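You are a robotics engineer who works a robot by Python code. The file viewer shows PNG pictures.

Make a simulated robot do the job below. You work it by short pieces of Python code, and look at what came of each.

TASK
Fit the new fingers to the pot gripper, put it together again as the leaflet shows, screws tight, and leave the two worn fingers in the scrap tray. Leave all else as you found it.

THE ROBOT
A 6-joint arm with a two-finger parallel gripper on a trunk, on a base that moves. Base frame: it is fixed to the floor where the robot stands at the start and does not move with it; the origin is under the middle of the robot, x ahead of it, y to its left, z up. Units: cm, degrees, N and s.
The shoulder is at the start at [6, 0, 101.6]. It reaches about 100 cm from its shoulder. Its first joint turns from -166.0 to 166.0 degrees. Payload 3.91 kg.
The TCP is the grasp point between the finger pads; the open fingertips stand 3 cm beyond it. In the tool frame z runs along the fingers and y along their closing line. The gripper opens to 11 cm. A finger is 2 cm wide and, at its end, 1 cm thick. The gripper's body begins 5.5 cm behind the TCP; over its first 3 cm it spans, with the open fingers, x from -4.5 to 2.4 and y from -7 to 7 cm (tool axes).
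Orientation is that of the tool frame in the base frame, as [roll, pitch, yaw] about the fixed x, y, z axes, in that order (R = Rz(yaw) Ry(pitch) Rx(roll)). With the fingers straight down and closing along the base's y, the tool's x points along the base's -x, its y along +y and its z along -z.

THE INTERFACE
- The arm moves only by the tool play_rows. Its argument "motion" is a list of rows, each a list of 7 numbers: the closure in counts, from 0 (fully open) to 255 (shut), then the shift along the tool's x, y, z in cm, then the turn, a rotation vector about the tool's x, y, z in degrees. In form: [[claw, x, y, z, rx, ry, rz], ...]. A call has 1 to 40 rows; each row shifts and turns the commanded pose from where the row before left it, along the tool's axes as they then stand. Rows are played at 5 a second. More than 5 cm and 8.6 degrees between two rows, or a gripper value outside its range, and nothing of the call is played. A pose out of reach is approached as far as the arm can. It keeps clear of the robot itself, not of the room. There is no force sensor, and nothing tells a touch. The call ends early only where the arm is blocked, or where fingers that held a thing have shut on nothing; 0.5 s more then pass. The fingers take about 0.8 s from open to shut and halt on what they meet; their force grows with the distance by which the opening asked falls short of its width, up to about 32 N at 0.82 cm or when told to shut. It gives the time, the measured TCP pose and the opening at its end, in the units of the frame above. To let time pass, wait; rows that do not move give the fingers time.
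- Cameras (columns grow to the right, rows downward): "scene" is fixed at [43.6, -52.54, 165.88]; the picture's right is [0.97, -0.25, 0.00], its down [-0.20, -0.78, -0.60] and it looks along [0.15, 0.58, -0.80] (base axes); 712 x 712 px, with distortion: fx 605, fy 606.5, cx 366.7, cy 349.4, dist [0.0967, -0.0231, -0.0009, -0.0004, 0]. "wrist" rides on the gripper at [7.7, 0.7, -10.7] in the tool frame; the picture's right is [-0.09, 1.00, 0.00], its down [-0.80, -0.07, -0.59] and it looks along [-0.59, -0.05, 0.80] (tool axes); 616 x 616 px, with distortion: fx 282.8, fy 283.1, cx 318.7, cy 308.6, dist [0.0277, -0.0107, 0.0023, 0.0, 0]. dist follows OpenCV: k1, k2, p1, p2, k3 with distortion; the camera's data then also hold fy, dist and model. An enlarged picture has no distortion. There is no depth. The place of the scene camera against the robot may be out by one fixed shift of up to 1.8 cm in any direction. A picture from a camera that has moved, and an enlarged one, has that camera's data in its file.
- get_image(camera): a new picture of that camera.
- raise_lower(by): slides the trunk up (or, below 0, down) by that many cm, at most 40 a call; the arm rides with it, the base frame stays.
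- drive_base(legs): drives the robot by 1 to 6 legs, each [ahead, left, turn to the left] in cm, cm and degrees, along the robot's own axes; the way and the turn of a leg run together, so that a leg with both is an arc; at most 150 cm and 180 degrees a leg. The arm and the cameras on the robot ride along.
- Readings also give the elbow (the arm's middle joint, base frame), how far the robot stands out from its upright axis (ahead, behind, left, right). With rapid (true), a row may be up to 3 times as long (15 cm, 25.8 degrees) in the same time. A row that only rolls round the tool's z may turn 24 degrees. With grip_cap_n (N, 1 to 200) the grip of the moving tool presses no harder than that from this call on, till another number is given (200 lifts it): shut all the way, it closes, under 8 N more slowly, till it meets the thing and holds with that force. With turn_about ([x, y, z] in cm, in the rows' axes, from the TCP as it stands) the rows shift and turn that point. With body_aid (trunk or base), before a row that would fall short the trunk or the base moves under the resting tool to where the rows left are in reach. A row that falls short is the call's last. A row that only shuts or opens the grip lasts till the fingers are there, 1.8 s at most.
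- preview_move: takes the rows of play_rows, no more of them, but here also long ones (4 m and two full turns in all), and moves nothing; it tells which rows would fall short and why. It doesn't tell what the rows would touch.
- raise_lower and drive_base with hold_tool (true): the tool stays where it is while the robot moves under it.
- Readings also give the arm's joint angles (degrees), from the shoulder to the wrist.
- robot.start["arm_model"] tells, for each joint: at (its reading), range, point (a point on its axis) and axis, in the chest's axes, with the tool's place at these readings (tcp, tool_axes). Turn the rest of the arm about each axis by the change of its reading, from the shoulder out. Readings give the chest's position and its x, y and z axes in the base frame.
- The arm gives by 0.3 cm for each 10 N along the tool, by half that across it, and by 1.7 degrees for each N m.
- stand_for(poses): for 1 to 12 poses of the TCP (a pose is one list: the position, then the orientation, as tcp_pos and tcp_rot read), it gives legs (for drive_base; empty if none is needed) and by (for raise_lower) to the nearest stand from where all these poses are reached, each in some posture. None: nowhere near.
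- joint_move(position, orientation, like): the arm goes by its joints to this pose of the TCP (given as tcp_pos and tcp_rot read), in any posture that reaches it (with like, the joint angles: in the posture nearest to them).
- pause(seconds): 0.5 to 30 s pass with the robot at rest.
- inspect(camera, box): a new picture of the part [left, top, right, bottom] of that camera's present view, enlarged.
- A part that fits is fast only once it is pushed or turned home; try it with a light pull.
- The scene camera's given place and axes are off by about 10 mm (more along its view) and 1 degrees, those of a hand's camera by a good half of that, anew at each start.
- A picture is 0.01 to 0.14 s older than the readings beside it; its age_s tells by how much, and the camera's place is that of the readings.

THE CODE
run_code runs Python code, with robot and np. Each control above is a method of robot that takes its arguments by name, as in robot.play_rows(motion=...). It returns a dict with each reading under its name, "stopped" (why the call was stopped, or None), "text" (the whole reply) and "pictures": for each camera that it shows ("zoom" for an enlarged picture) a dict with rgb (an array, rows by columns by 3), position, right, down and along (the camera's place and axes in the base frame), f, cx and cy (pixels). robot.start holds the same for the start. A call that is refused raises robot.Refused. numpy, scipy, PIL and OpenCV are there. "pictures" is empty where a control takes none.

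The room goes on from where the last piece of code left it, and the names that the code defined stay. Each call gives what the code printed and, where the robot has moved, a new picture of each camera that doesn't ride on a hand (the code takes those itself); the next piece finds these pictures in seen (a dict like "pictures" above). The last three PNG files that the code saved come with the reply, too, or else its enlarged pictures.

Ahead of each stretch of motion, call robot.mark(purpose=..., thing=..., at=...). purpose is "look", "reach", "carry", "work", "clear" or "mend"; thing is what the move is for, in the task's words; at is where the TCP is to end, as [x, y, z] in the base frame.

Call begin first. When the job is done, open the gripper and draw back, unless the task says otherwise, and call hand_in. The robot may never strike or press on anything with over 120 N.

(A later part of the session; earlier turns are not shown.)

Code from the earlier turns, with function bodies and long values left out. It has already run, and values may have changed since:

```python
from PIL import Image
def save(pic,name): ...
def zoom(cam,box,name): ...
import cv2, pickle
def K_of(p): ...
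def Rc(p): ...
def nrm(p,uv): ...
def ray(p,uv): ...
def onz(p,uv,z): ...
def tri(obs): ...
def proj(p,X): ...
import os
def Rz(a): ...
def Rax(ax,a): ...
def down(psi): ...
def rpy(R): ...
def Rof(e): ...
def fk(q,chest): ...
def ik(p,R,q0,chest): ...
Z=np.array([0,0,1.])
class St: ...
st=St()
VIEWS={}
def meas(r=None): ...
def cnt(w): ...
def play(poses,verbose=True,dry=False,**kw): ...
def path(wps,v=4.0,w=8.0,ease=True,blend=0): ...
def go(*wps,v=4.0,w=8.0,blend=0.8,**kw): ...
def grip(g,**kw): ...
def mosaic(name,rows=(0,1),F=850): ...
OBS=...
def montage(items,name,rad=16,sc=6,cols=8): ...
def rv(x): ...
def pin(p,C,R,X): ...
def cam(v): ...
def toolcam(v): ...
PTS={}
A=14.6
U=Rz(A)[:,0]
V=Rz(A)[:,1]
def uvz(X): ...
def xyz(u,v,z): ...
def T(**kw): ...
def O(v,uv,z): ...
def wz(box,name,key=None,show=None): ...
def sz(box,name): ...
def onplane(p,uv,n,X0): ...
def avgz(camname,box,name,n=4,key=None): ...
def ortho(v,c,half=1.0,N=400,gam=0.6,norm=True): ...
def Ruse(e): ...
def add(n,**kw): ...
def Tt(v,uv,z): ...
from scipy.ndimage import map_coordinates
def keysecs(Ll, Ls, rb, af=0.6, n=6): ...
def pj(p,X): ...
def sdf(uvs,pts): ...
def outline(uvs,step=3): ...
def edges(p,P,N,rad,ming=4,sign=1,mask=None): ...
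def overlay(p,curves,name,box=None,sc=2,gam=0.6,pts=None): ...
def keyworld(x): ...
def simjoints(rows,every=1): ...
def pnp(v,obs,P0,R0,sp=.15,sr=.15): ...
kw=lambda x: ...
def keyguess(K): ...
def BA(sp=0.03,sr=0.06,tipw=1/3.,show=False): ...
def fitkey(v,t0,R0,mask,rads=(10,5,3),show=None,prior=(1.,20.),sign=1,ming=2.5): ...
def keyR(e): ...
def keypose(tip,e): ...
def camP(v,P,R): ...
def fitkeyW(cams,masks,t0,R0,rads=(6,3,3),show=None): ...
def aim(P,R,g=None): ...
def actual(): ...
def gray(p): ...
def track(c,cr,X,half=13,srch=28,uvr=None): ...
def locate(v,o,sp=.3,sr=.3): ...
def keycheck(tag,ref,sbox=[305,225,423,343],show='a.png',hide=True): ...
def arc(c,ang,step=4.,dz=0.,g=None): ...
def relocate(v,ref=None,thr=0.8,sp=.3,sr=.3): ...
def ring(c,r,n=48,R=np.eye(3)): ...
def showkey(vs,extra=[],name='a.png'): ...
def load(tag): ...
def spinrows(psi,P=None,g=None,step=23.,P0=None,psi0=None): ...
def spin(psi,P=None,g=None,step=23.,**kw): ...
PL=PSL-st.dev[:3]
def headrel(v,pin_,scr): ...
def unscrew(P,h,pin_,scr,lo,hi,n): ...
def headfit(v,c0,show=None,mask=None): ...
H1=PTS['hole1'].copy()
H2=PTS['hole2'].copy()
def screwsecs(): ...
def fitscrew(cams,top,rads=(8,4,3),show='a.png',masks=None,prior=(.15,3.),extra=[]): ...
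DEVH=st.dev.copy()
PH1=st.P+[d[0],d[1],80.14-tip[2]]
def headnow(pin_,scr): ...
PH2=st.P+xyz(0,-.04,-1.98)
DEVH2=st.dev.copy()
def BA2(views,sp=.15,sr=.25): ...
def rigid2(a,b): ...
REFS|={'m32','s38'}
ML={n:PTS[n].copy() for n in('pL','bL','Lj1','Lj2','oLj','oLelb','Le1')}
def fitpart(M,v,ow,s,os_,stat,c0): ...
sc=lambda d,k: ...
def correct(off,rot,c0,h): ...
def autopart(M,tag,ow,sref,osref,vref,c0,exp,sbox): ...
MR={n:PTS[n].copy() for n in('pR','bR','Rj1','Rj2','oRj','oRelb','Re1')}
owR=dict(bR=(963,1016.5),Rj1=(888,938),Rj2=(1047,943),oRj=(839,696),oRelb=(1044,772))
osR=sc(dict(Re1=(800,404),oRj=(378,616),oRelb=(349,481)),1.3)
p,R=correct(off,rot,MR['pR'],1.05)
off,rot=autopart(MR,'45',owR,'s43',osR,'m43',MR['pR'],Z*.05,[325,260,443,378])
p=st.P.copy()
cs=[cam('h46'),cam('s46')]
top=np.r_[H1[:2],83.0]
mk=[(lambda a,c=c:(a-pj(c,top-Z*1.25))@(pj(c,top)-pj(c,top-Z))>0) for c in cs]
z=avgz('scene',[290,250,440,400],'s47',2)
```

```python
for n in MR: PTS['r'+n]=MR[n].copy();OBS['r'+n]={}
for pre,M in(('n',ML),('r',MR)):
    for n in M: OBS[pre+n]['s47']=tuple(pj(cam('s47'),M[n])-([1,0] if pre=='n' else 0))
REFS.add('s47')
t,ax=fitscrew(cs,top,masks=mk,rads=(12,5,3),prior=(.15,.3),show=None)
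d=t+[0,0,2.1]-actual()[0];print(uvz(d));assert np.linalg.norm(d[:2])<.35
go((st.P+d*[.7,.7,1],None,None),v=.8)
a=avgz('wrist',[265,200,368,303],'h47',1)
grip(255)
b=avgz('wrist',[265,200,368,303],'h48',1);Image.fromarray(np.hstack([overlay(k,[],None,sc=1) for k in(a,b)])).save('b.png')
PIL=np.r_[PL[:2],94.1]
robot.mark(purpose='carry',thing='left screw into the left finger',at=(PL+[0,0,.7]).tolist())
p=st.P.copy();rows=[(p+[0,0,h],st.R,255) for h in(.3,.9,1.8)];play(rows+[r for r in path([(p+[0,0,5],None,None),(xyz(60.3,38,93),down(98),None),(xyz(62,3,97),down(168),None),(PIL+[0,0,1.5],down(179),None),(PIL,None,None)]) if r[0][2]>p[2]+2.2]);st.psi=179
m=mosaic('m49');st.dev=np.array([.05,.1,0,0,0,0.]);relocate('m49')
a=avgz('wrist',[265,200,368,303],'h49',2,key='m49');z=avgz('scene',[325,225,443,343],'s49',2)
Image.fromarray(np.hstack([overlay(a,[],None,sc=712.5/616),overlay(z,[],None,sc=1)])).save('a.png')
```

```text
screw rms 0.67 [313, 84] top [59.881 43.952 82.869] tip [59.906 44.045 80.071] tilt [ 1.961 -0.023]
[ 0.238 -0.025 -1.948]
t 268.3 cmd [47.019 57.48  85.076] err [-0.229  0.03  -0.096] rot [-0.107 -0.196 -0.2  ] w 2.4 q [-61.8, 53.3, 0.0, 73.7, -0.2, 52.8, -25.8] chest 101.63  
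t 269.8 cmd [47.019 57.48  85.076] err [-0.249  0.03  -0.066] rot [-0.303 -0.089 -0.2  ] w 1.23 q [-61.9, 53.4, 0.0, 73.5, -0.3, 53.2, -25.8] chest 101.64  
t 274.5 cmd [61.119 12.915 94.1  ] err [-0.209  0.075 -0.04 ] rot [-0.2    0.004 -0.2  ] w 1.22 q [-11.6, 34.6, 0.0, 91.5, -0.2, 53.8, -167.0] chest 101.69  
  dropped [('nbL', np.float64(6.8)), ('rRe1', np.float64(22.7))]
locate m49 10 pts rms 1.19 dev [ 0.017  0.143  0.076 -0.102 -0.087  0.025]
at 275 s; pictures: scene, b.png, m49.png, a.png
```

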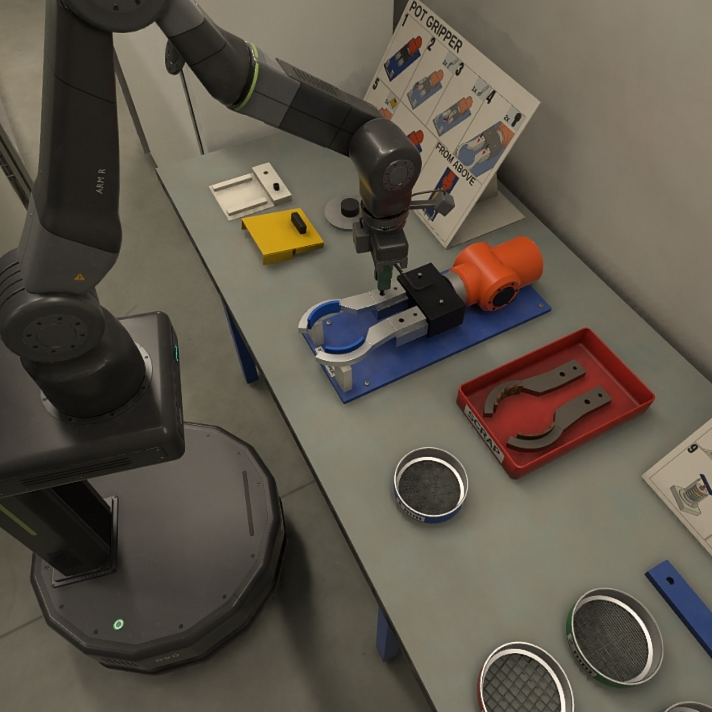

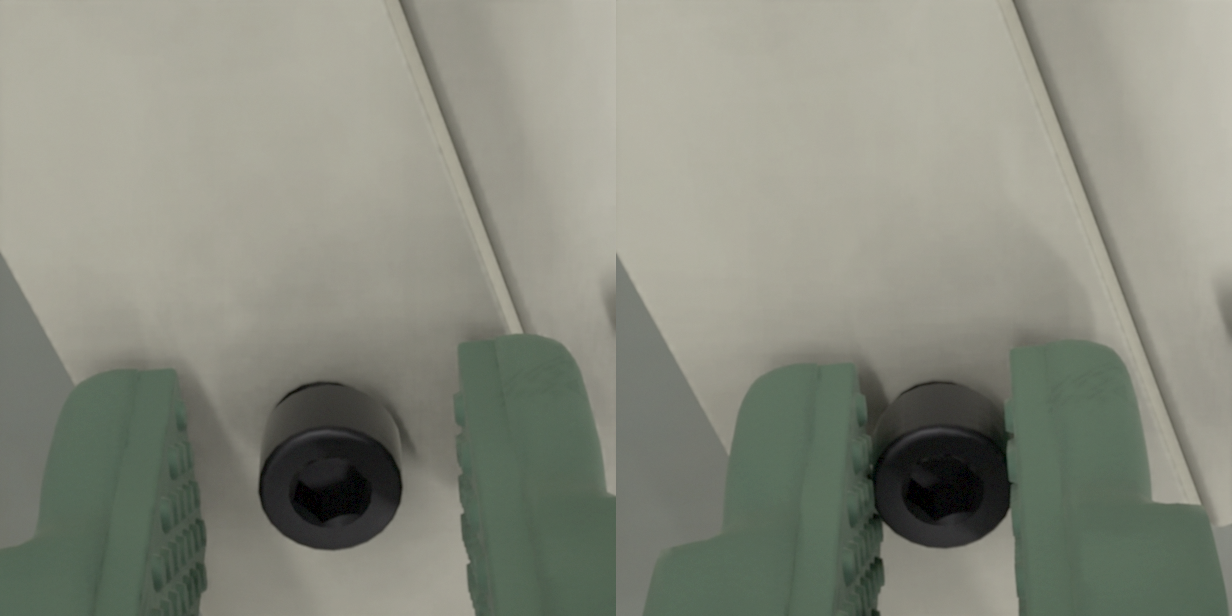

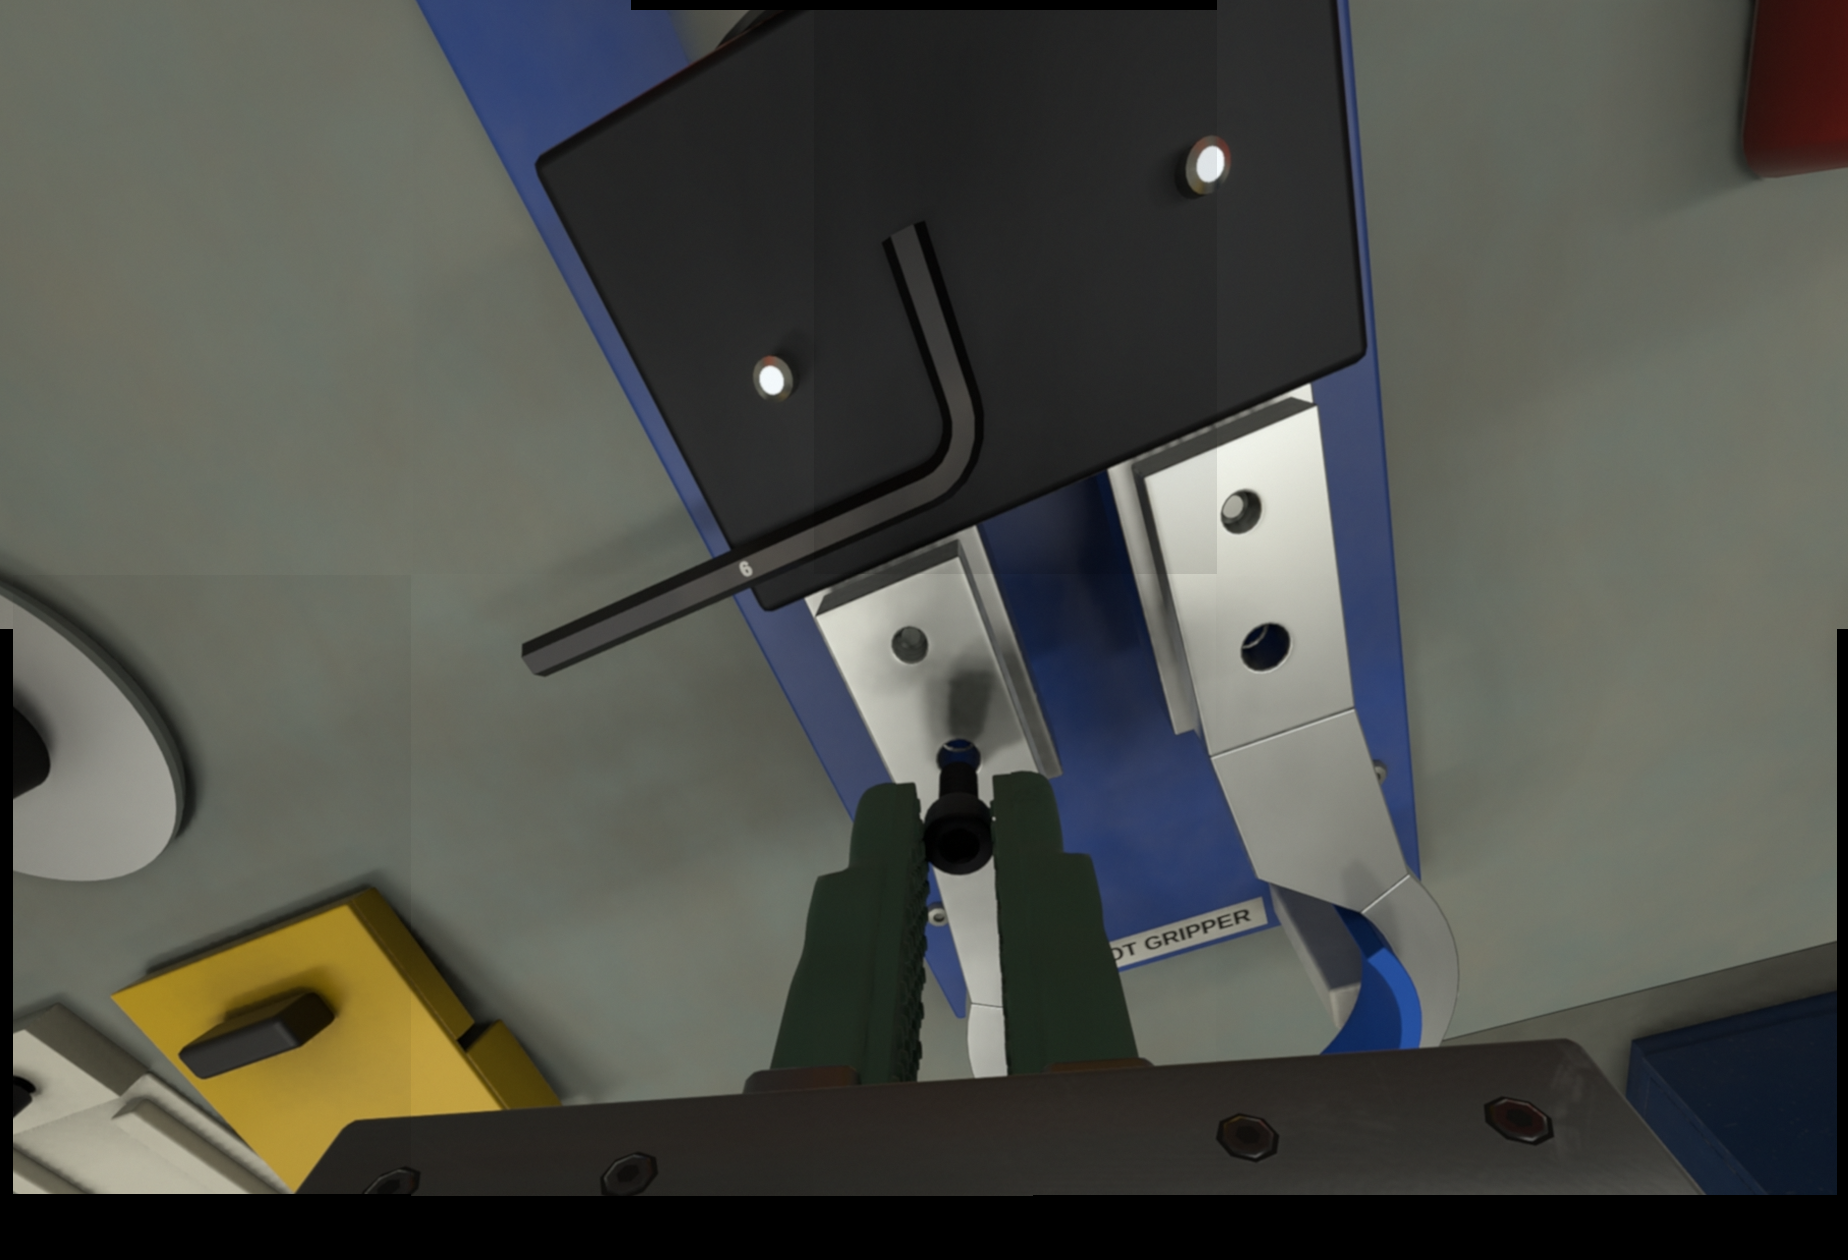

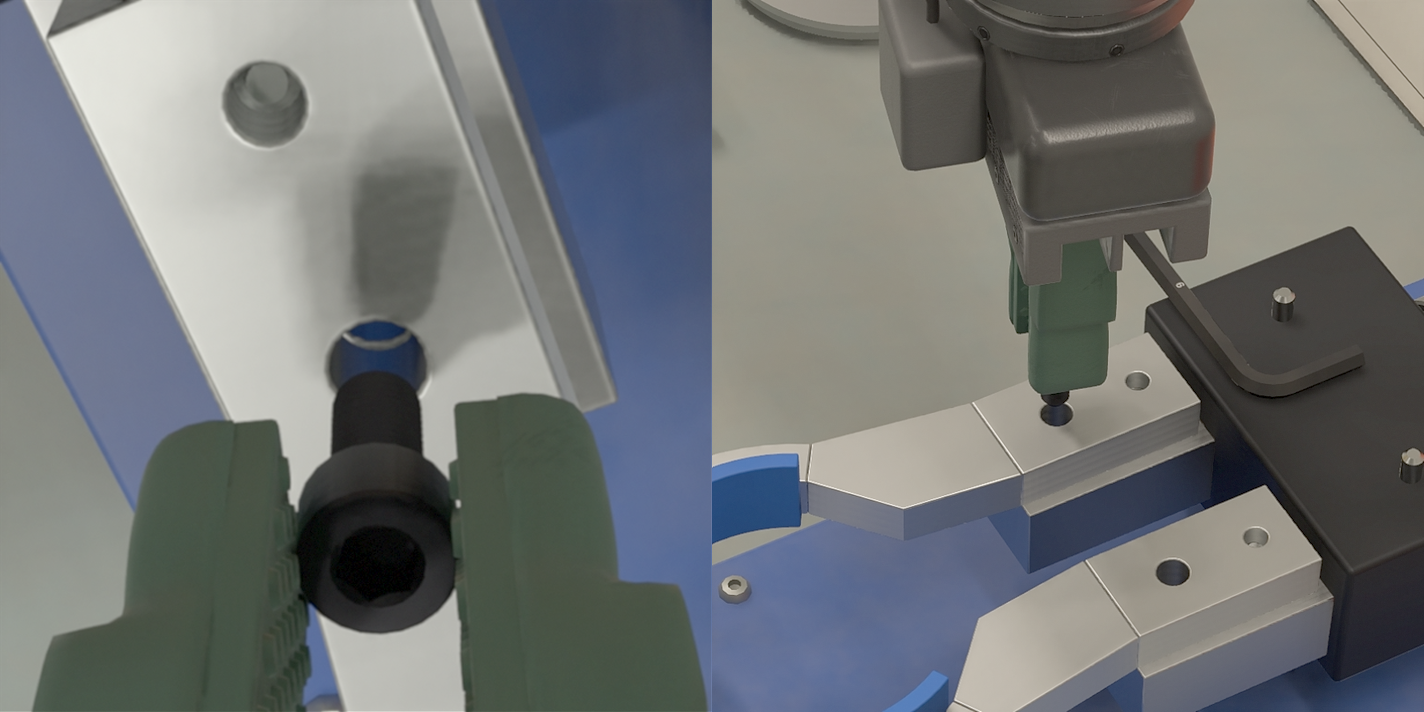

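```python
for n in ML: PTS['n'+n]=ML[n]-U*.025
locate('m49',dict(cpL=(771.5,380),cpR=(1210.5,164),npL=(910,645),rpR=(1241,512),rbR=(1266,647.5),rRe1=(1317,406),rRj1=(1355,709),rRj2=(1211,757),roRelb=(1258,878),roRj=(1409,874),nLe1=(959,557),jawL1=(1062,773),jawR2=(1176,735),boltFL=(938.5,916),lab4=(1262,897),lab3=(1268,922)));REFS.add('m49')
Pa,Ra=actual();cs=[cam('h49'),cam('s49')];tp=Pa+Ra@[0,0,2.15]
t,ax=fitscrew(cs,tp,masks=[None,lambda a:a[1]>394],extra=[ring(PTS['nbL'],.45)],prior=(.1,1.5));print(Ra.T@(t-Pa),uvz(PTS['nbL']-(t-2.8*ax)))
```

```text
locate m49 16 pts rms 1.31 dev [ 0.056  0.133 -0.045 -0.075  0.337 -0.173]
screw rms 0.59 [610, 42] top [62.421 -2.761 91.853] tip [62.363 -2.737 89.054] tilt [0.182 1.259]
[-0.061 -0.016  2.202] [ 0.033 -0.06  -0.629]
at 275 s; pictures: a.png
```

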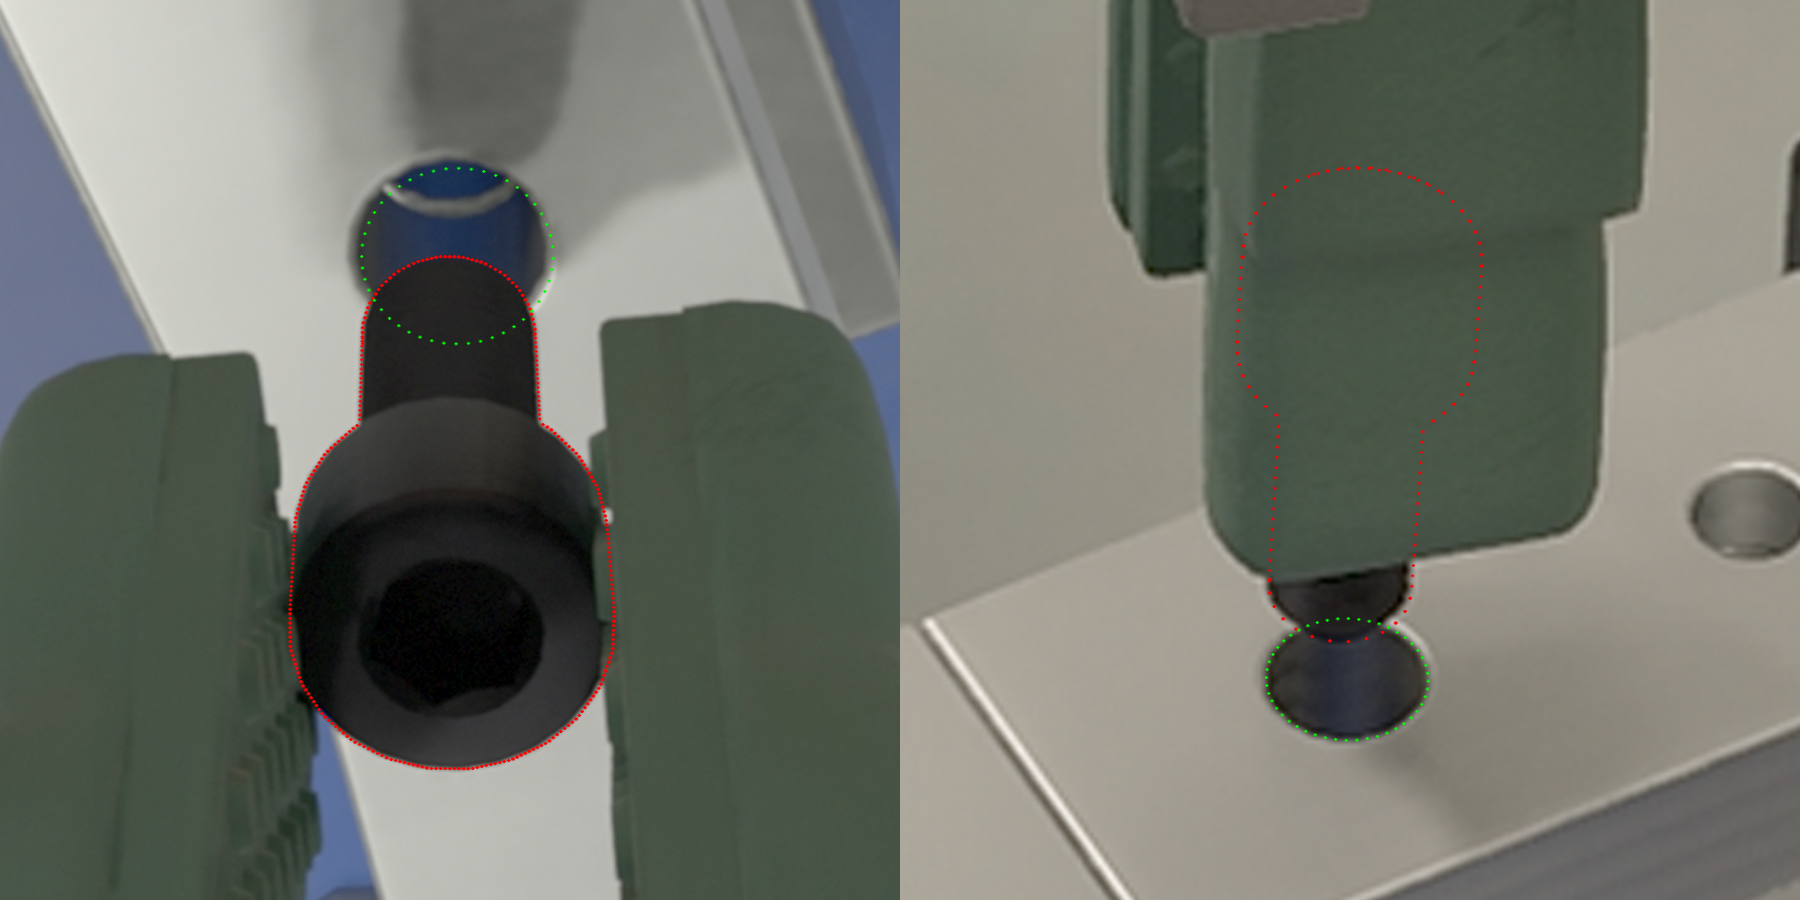

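```python
p=st.P+xyz(.055,-.02,0)
play([(p-[0,0,h],st.R,255) for h in(.2,.5,.85,1.25,1.6,1.87,2.03,2.1)])
a=avgz('wrist',[265,205,368,308],'h50',1);m=mosaic('m50');os.remove('m50.png');relocate('m50');Pa,Ra=actual();print('head top',Pa[2]-2.2)
overlay(a,[],'a.png',sc=1.2)
```

```text
t 276.2 cmd [61.177 12.909 92.   ] err [-0.297  0.151  0.05 ] rot [-0.3    0.006 -0.2  ] w 1.22 q [-11.7, 36.7, 0.0, 92.3, -0.4, 51.0, -166.8] chest 101.7  
  dropped [('cpR', np.float64(3.8)), ('nbL', np.float64(5.1)), ('noLj', np.float64(4.1)), ('rbR', np.float64(5.6)), ('rRe1', np.float64(25.9))]
locate m50 8 pts rms 1.03 dev [ 0.058  0.137  0.078 -0.206  0.261 -0.316]
head top 89.87782569735084
at 276 s; pictures: scene, a.png
```

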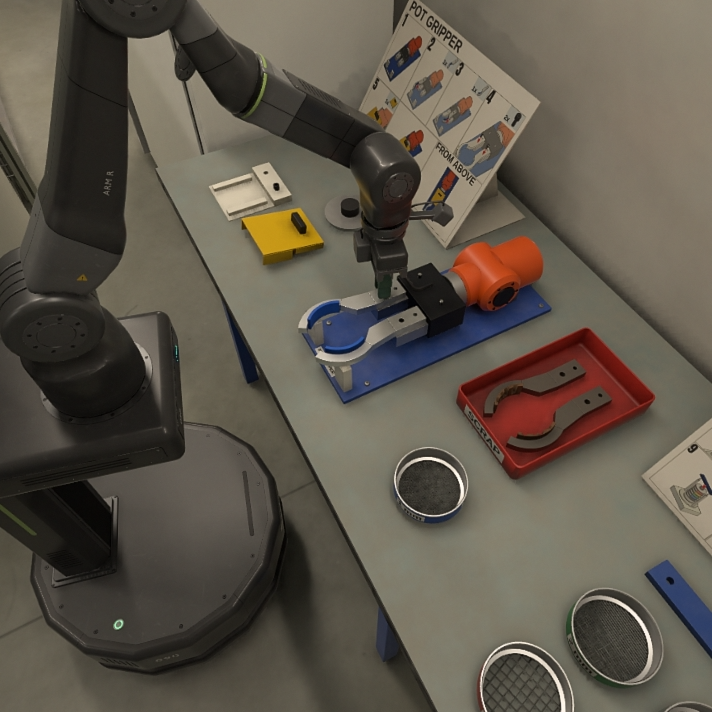

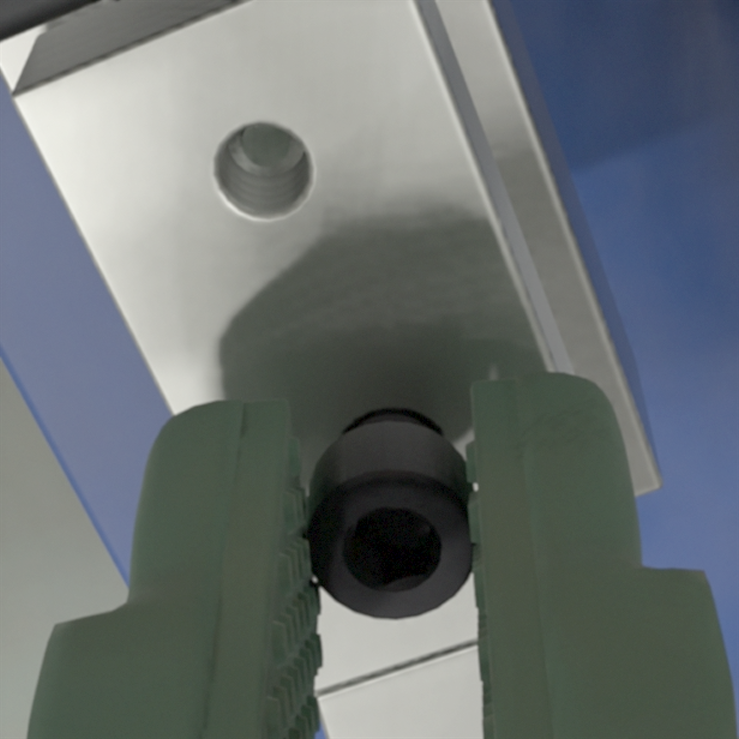

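```python
robot.mark(purpose='work',thing='left screw: spin it in',at=PL.tolist())
ecc=np.array([-.05,0,0]);c0=st.P+st.R@ecc
rows=[(np.r_[(c0-R@ecc)[:2],p[2]],R,g) for p,R,g in spinrows(-156,st.P-[0,0,.16])];play(rows);st.psi=-156
grip(cnt(2.0),verbose=False)
PC=np.r_[c0[:2],91.9];print(PC,PL)
spin(179,PC)
def headrel(v,pin_,scr):
    c=camP(v,VIEWS[v]['P']+st.dev[:3]*[1,1,0],VIEWS[v]['R']);g=gray(c);best=[]
    for dx in np.arange(-.3,.3,.01):
        for dy in np.arange(-.3,.3,.01):
            X=pin_+[dx,dy,0];a=pj(c,ring(X,.375,24));b=pj(c,ring(X,.325,24));f=lambda q:map_coordinates(g,[q[:,1],q[:,0]],order=1)
            best.append((np.clip(f(a)-f(b),-60,60).mean(),dx,dy))
    _,dx,dy=max(best);c['position']=c['position']-[dx,dy,0];h=headfit(c,scr);VIEWS[v]['c']=c;VIEWS[v]['h']=h
    return round(h,3),round(dx,2),round(dy,2)
def headimg(v,scr): return np.vstack([overlay(VIEWS[v],[],None,sc=400.5/616),ortho(dict((k,x) for k,x in VIEWS[v]['c'].items()),uvz(np.r_[scr[:2],VIEWS[v]['h']]),norm=60,N=400,c_=VIEWS[v]['c'])])
def ortho(v,c,half=1.0,N=400,gam=0.6,norm=True,c_=None):
    p=c_ or cam(v);a=(np.arange(N)-N/2)/(N/2)*half;uu,vv=np.meshgrid(c[0]+a,c[1]-a)
    X=np.stack([uu,vv,np.full_like(uu,c[2])],-1)@Rz(A).T;q=pj(p,X).astype(np.float32)
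    im=cv2.remap(p.get('fl',p['rgb']).astype(np.float32),q[...,0],q[...,1],cv2.INTER_CUBIC)
    return (255*np.clip(im/(255 if norm is True else norm),0,1)**gam).astype(np.uint8)
print(headrel('h50',PTS['npL'],PTS['sL']));h,v=headnow(PTS['npL'],PTS['sL']);print(h)
Image.fromarray(np.hstack([headimg(k,PTS['sL']) for k in('h50',v)])).save('a.png')
```

```text
t 279.8 cmd [61.173 12.93  91.84 ] err [-0.093  0.1    0.05 ] rot [-0.011 -0.223 -0.3  ] w 1.21 q [-11.6, 36.8, 0.0, 92.3, 0.0, 50.7, 167.9] chest 101.69  
[61.127 12.91  91.9  ] [61.119 12.915 91.469]
t 284.4 cmd [61.127 12.91  91.9  ] err [-0.197  0.14  -0.18 ] rot [-0.1    0.002 -0.   ] w 1.99 q [-11.6, 36.9, 0.0, 92.3, -0.1, 50.7, -167.3] chest 101.69  
(np.float64(89.758), np.float64(0.06), np.float64(0.04))
89.748
at 284 s; pictures: scene, a.png
```

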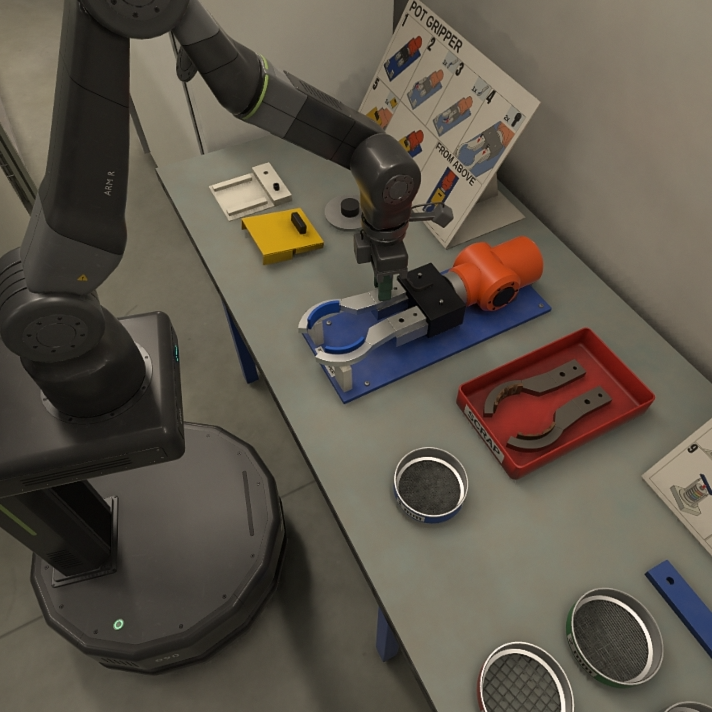

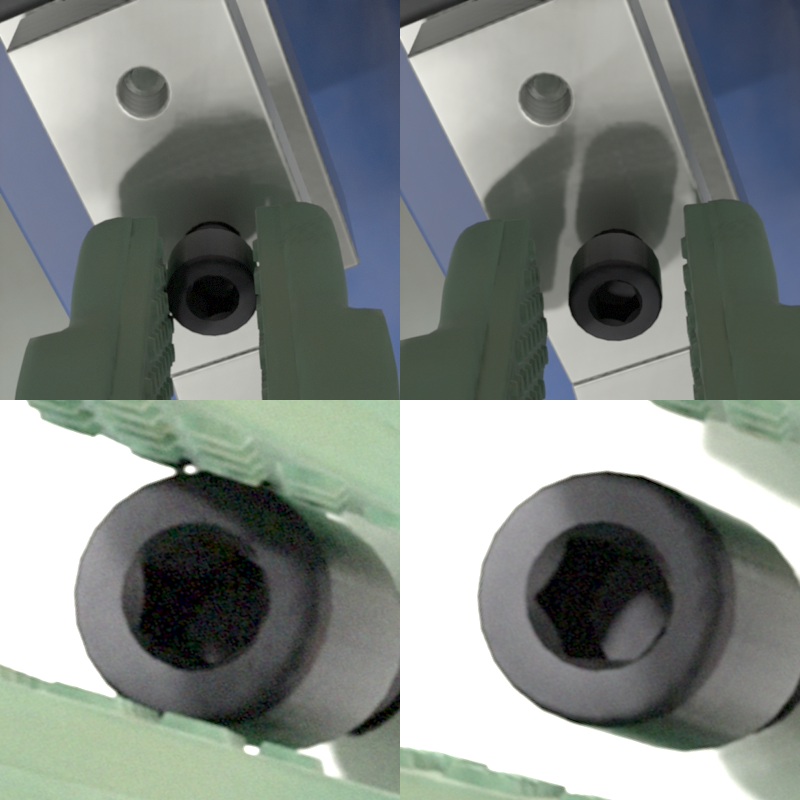

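```python
def stroke(P,pin_,scr,hi,lo,press=0.):
    grip(255,verbose=False);spin(lo,P-[0,0,.116+press]);grip(cnt(2.0),verbose=False);P=P-[0,0,.116];spin(hi,P,verbose=False)
    h,v=headnow(pin_,scr);print('head',h);return P,h,v
vs=[v]
PC,h,v=stroke(PC,PTS['npL'],PTS['sL'],179,-156,.08);vs.append(v)
if h<89.69:
    for i in range(2): PC,h,v=stroke(PC,PTS['npL'],PTS['sL'],179,-156);vs.append(v)
Image.fromarray(np.hstack([headimg(k,PTS['sL']) for k in vs])).save('a.png')
```

```text
t 289.4 cmd [61.127 12.91  91.704] err [-0.217  0.13   0.046] rot [-0.274 -0.122  0.1  ] w 1.2 q [-11.7, 37.1, 0.0, 92.4, -0.3, 50.5, 167.8] chest 101.69  
head 89.578
t 299.4 cmd [61.127 12.91  91.668] err [-0.037  0.19   0.042] rot [-0.183 -0.081 -0.4  ] w 1.2 q [-11.7, 37.0, 0.0, 92.4, -0.3, 50.4, 168.1] chest 101.69  
head 89.478
t 308.9 cmd [61.127 12.91  91.552] err [-0.277  0.2   -0.062] rot [-0.234 -0.213 -0.2  ] w 1.2 q [-11.7, 37.2, 0.0, 92.6, -0.4, 50.0, 168.0] chest 101.69  
head 89.398
at 313 s; pictures: scene, a.png
```

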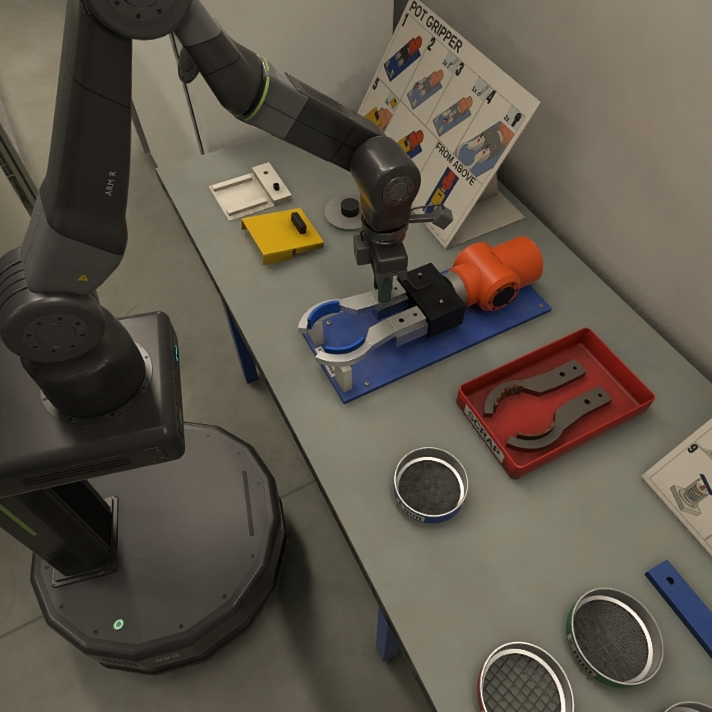

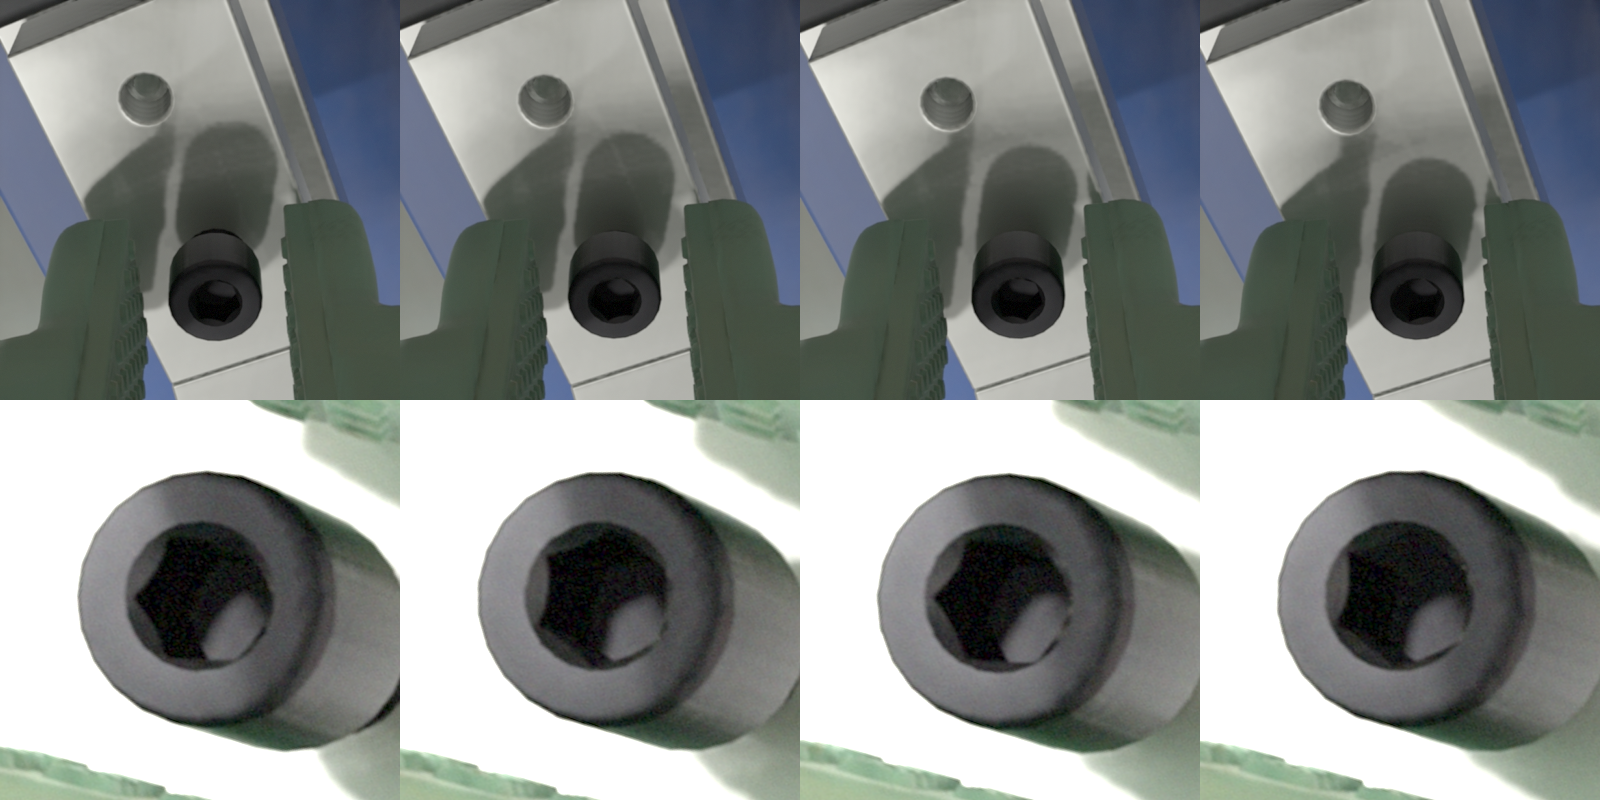

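```python
grip(255,verbose=False);spin(-156,PC-[0,0,.1]);grip(cnt(2.0),verbose=False);spin(179,PC,verbose=False)
h,v=headnow(PTS['npL'],PTS['sL']);print(h);vs=[v]
grip(255,verbose=False);spin(70,PC-[0,0,.04],step=16)
v='hq1';avgz('wrist',[265,205,368,308],v,3);z=avgz('scene',[325,235,443,353],'sq1',4);print(headfit('sq1',PTS['sL']),headfit('sc3',PTS['sL']))
Image.fromarray(np.hstack([headimg(vs[0],PTS['sL']),np.vstack([overlay(VIEWS[v],[],None,sc=400.5/616),ortho(None,uvz(PTS['sL']),norm=60,c_=camP(v,*actual()))]),np.vstack([overlay(z,[],None,[245,240,445,440],sc=2),ortho('sq1',uvz(PTS['sL']),norm=60)])])).save('a.png')
```

```text
t 318.5 cmd [61.127 12.91  91.452] err [-0.227  0.23  -0.062] rot [-0.132  0.051 -0.3  ] w 1.22 q [-11.7, 37.3, 0.0, 92.5, -0.3, 50.0, 168.1] chest 101.69  
89.288
t 326.3 cmd [61.127 12.91  91.512] err [-0.127  0.2   -0.092] rot [-0.154  0.162 -0.   ] w 1.22 q [-11.7, 37.4, 0.0, 92.3, -0.2, 50.5, -58.2] chest 101.69  
89.21845228970881 89.25845228970883
at 326 s; pictures: scene, a.png
```

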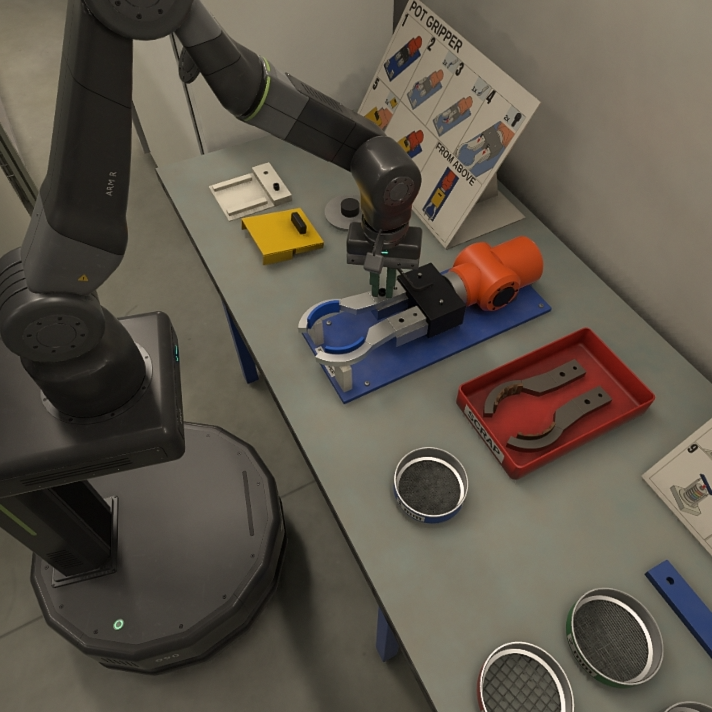

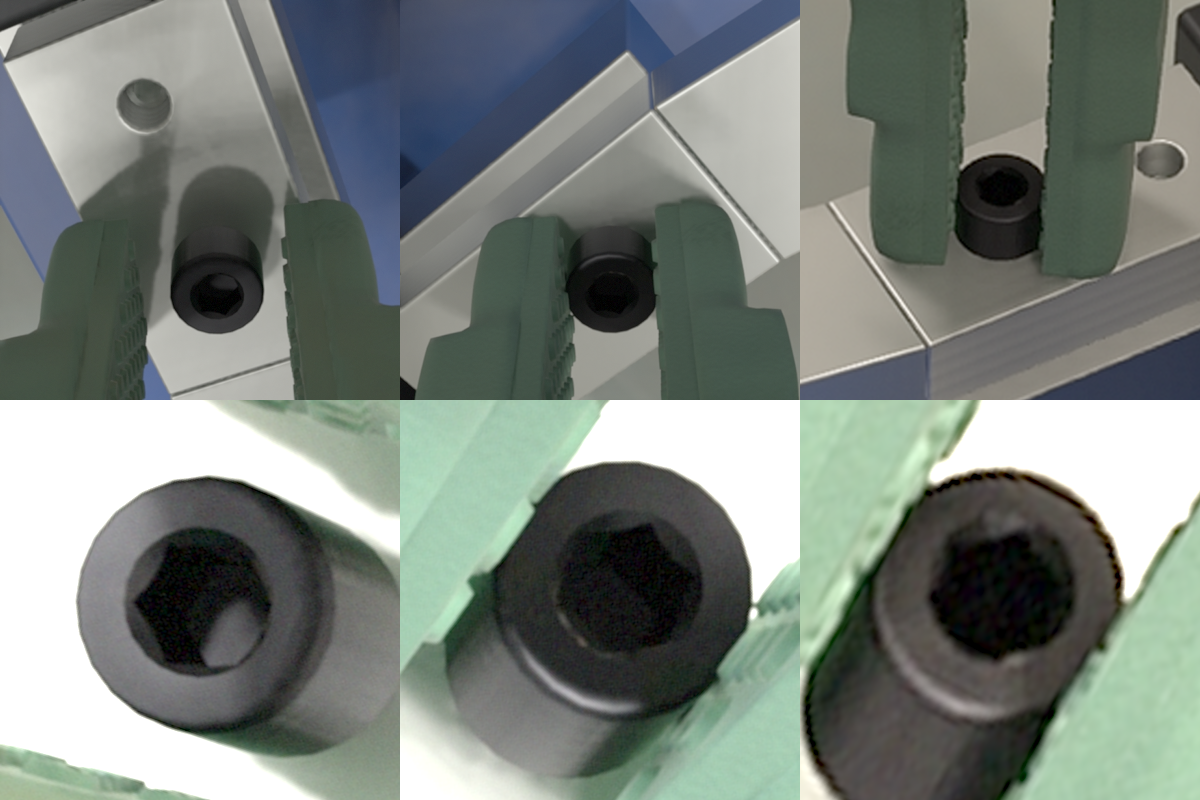

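```python
ims=[overlay(VIEWS['hq1'],[],None,[230,330,420,520],sc=2.4,gam=.45)]
def sockdiff(a,b):
    ga,gb=[cv2.GaussianBlur(gray(VIEWS[k])[410:495,285:370],(0,0),1) for k in(a,b)];return np.corrcoef(ga.ravel(),gb.ravel())[0,1]
spin(-20,st.P-[0,0,.03],step=16);avgz('wrist',[265,205,368,308],'hq2',3)
ims.append(overlay(VIEWS['hq2'],[],None,[230,330,420,520],sc=2.4,gam=.45));ims.append(ortho(None,uvz(PTS['sL']),norm=60,c_=camP('hq2',*actual()),N=456))
Image.fromarray(np.hstack(ims)).save('a.png')
```

```text
t 328.2 cmd [61.127 12.91  91.482] err [-0.197  0.2   -0.052] rot [-0.41   0.043 -0.   ] w 1.19 q [-11.7, 37.4, 0.0, 92.5, -0.5, 50.2, 32.1] chest 101.69
at 328 s; pictures: scene, a.png
```

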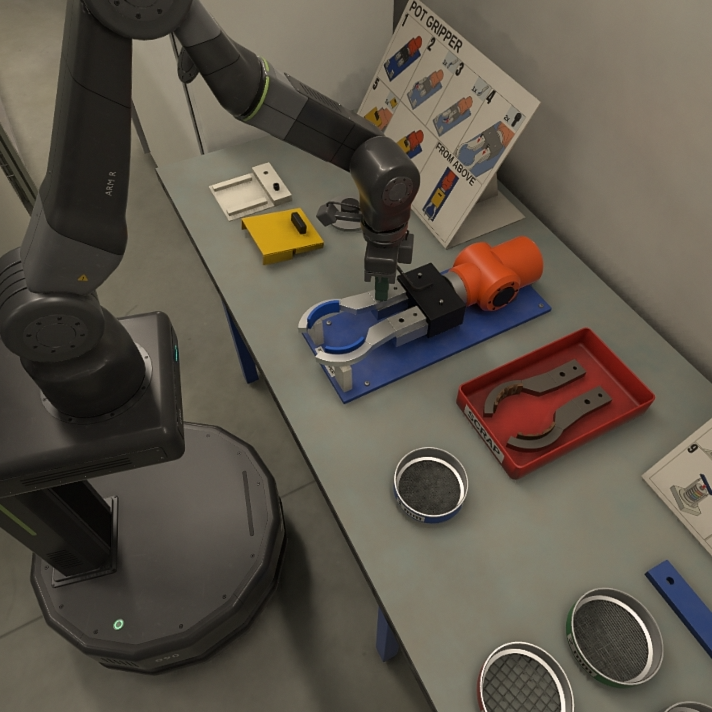

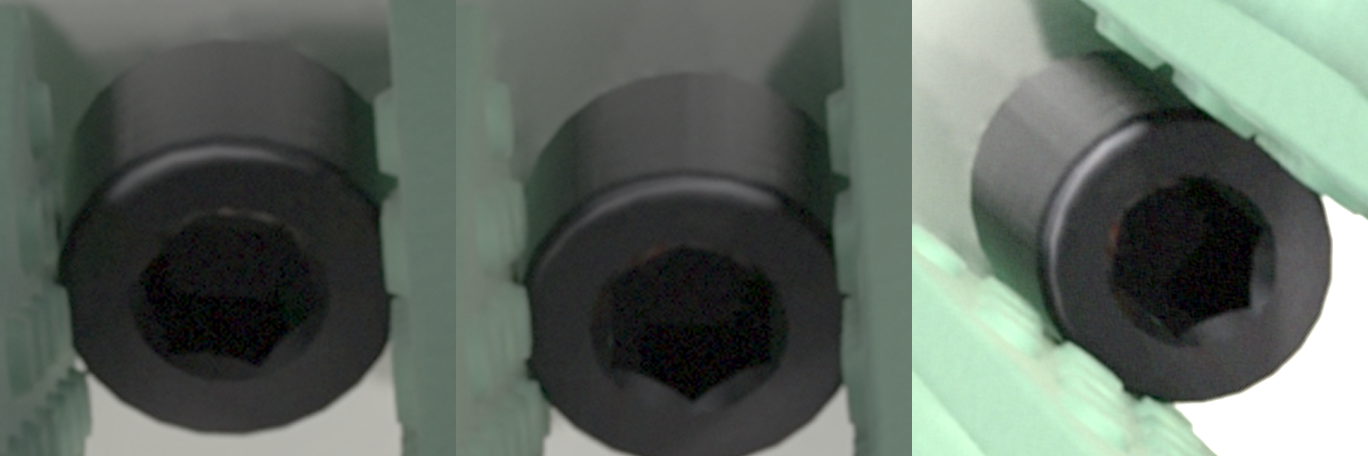

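```python
robot.mark(purpose='clear',thing='left screw',at=(st.P+[0,0,3]).tolist())
grip(cnt(2.4))
robot.mark(purpose='reach',thing='right screw',at=PH2.tolist())
go((st.P+[0,0,3],down(-12),None),(xyz(62,4,95.5),down(6),None),(xyz(60.2,33,92),down(76),None),(PH2+[.1,0,3.8],down(88),None),(PH2+[.1,0,1.6],None,None));st.psi=88
m=mosaic('m51');st.dev=DEVH2.copy();relocate('m51',sr=.12);os.remove('m51.png')
a=avgz('wrist',[265,200,368,303],'h51',2,key='m51');z=avgz('scene',[205,110,323,228],'s51',2)
cs=[cam('h51'),cam('s51')];top=np.r_[H2[:2],82.9]
mk=[(lambda a,c=c:(a-pj(c,top-Z*1.25))@(pj(c,top)-pj(c,top-Z))>0) for c in cs]
t,ax=fitscrew(cs,top,masks=mk,rads=(12,5,3),prior=(.15,.3));d=t+[0,0,2.12]-actual()[0];print(uvz(d))
z=avgz('scene',[345,245,463,363],'s52',5);print(headfit('s52',PTS['sL']))
Image.fromarray(np.hstack([overlay(VIEWS[k],[],None,[170,220,290,340],sc=4) for k in('sc3','s52')]+[ortho('s52',uvz(PTS['sL']),norm=60,N=480)])).save('b.png')
```

```text
t 329.0 cmd [61.127 12.91  91.482] err [-0.037  0.13  -0.082] rot [-0.094  0.034 -0.1  ] w 2.38 q [-11.5, 37.4, 0.0, 92.3, 0.1, 50.2, 31.6] chest 101.69  
t 333.2 cmd [48.504 51.671 87.001] err [ 0.056  0.239 -0.151] rot [-0.011 -0.3   -0.2  ] w 2.38 q [-57.4, 48.3, 0.0, 80.9, -0.3, 50.7, -30.1] chest 101.61  
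  dropped [('rib1', np.float64(9.9))]
locate m51 6 pts rms 2.01 dev [ 0.014  0.164 -0.221  0.018 -0.441 -0.221]
screw rms 0.63 [325, 94] top [59.949 38.016 82.806] tip [59.963 38.075 80.007] tilt [1.242 0.02 ]
[-0.069  0.084 -1.854]
89.27845228970884
at 333 s; pictures: scene, a.png, b.png
```

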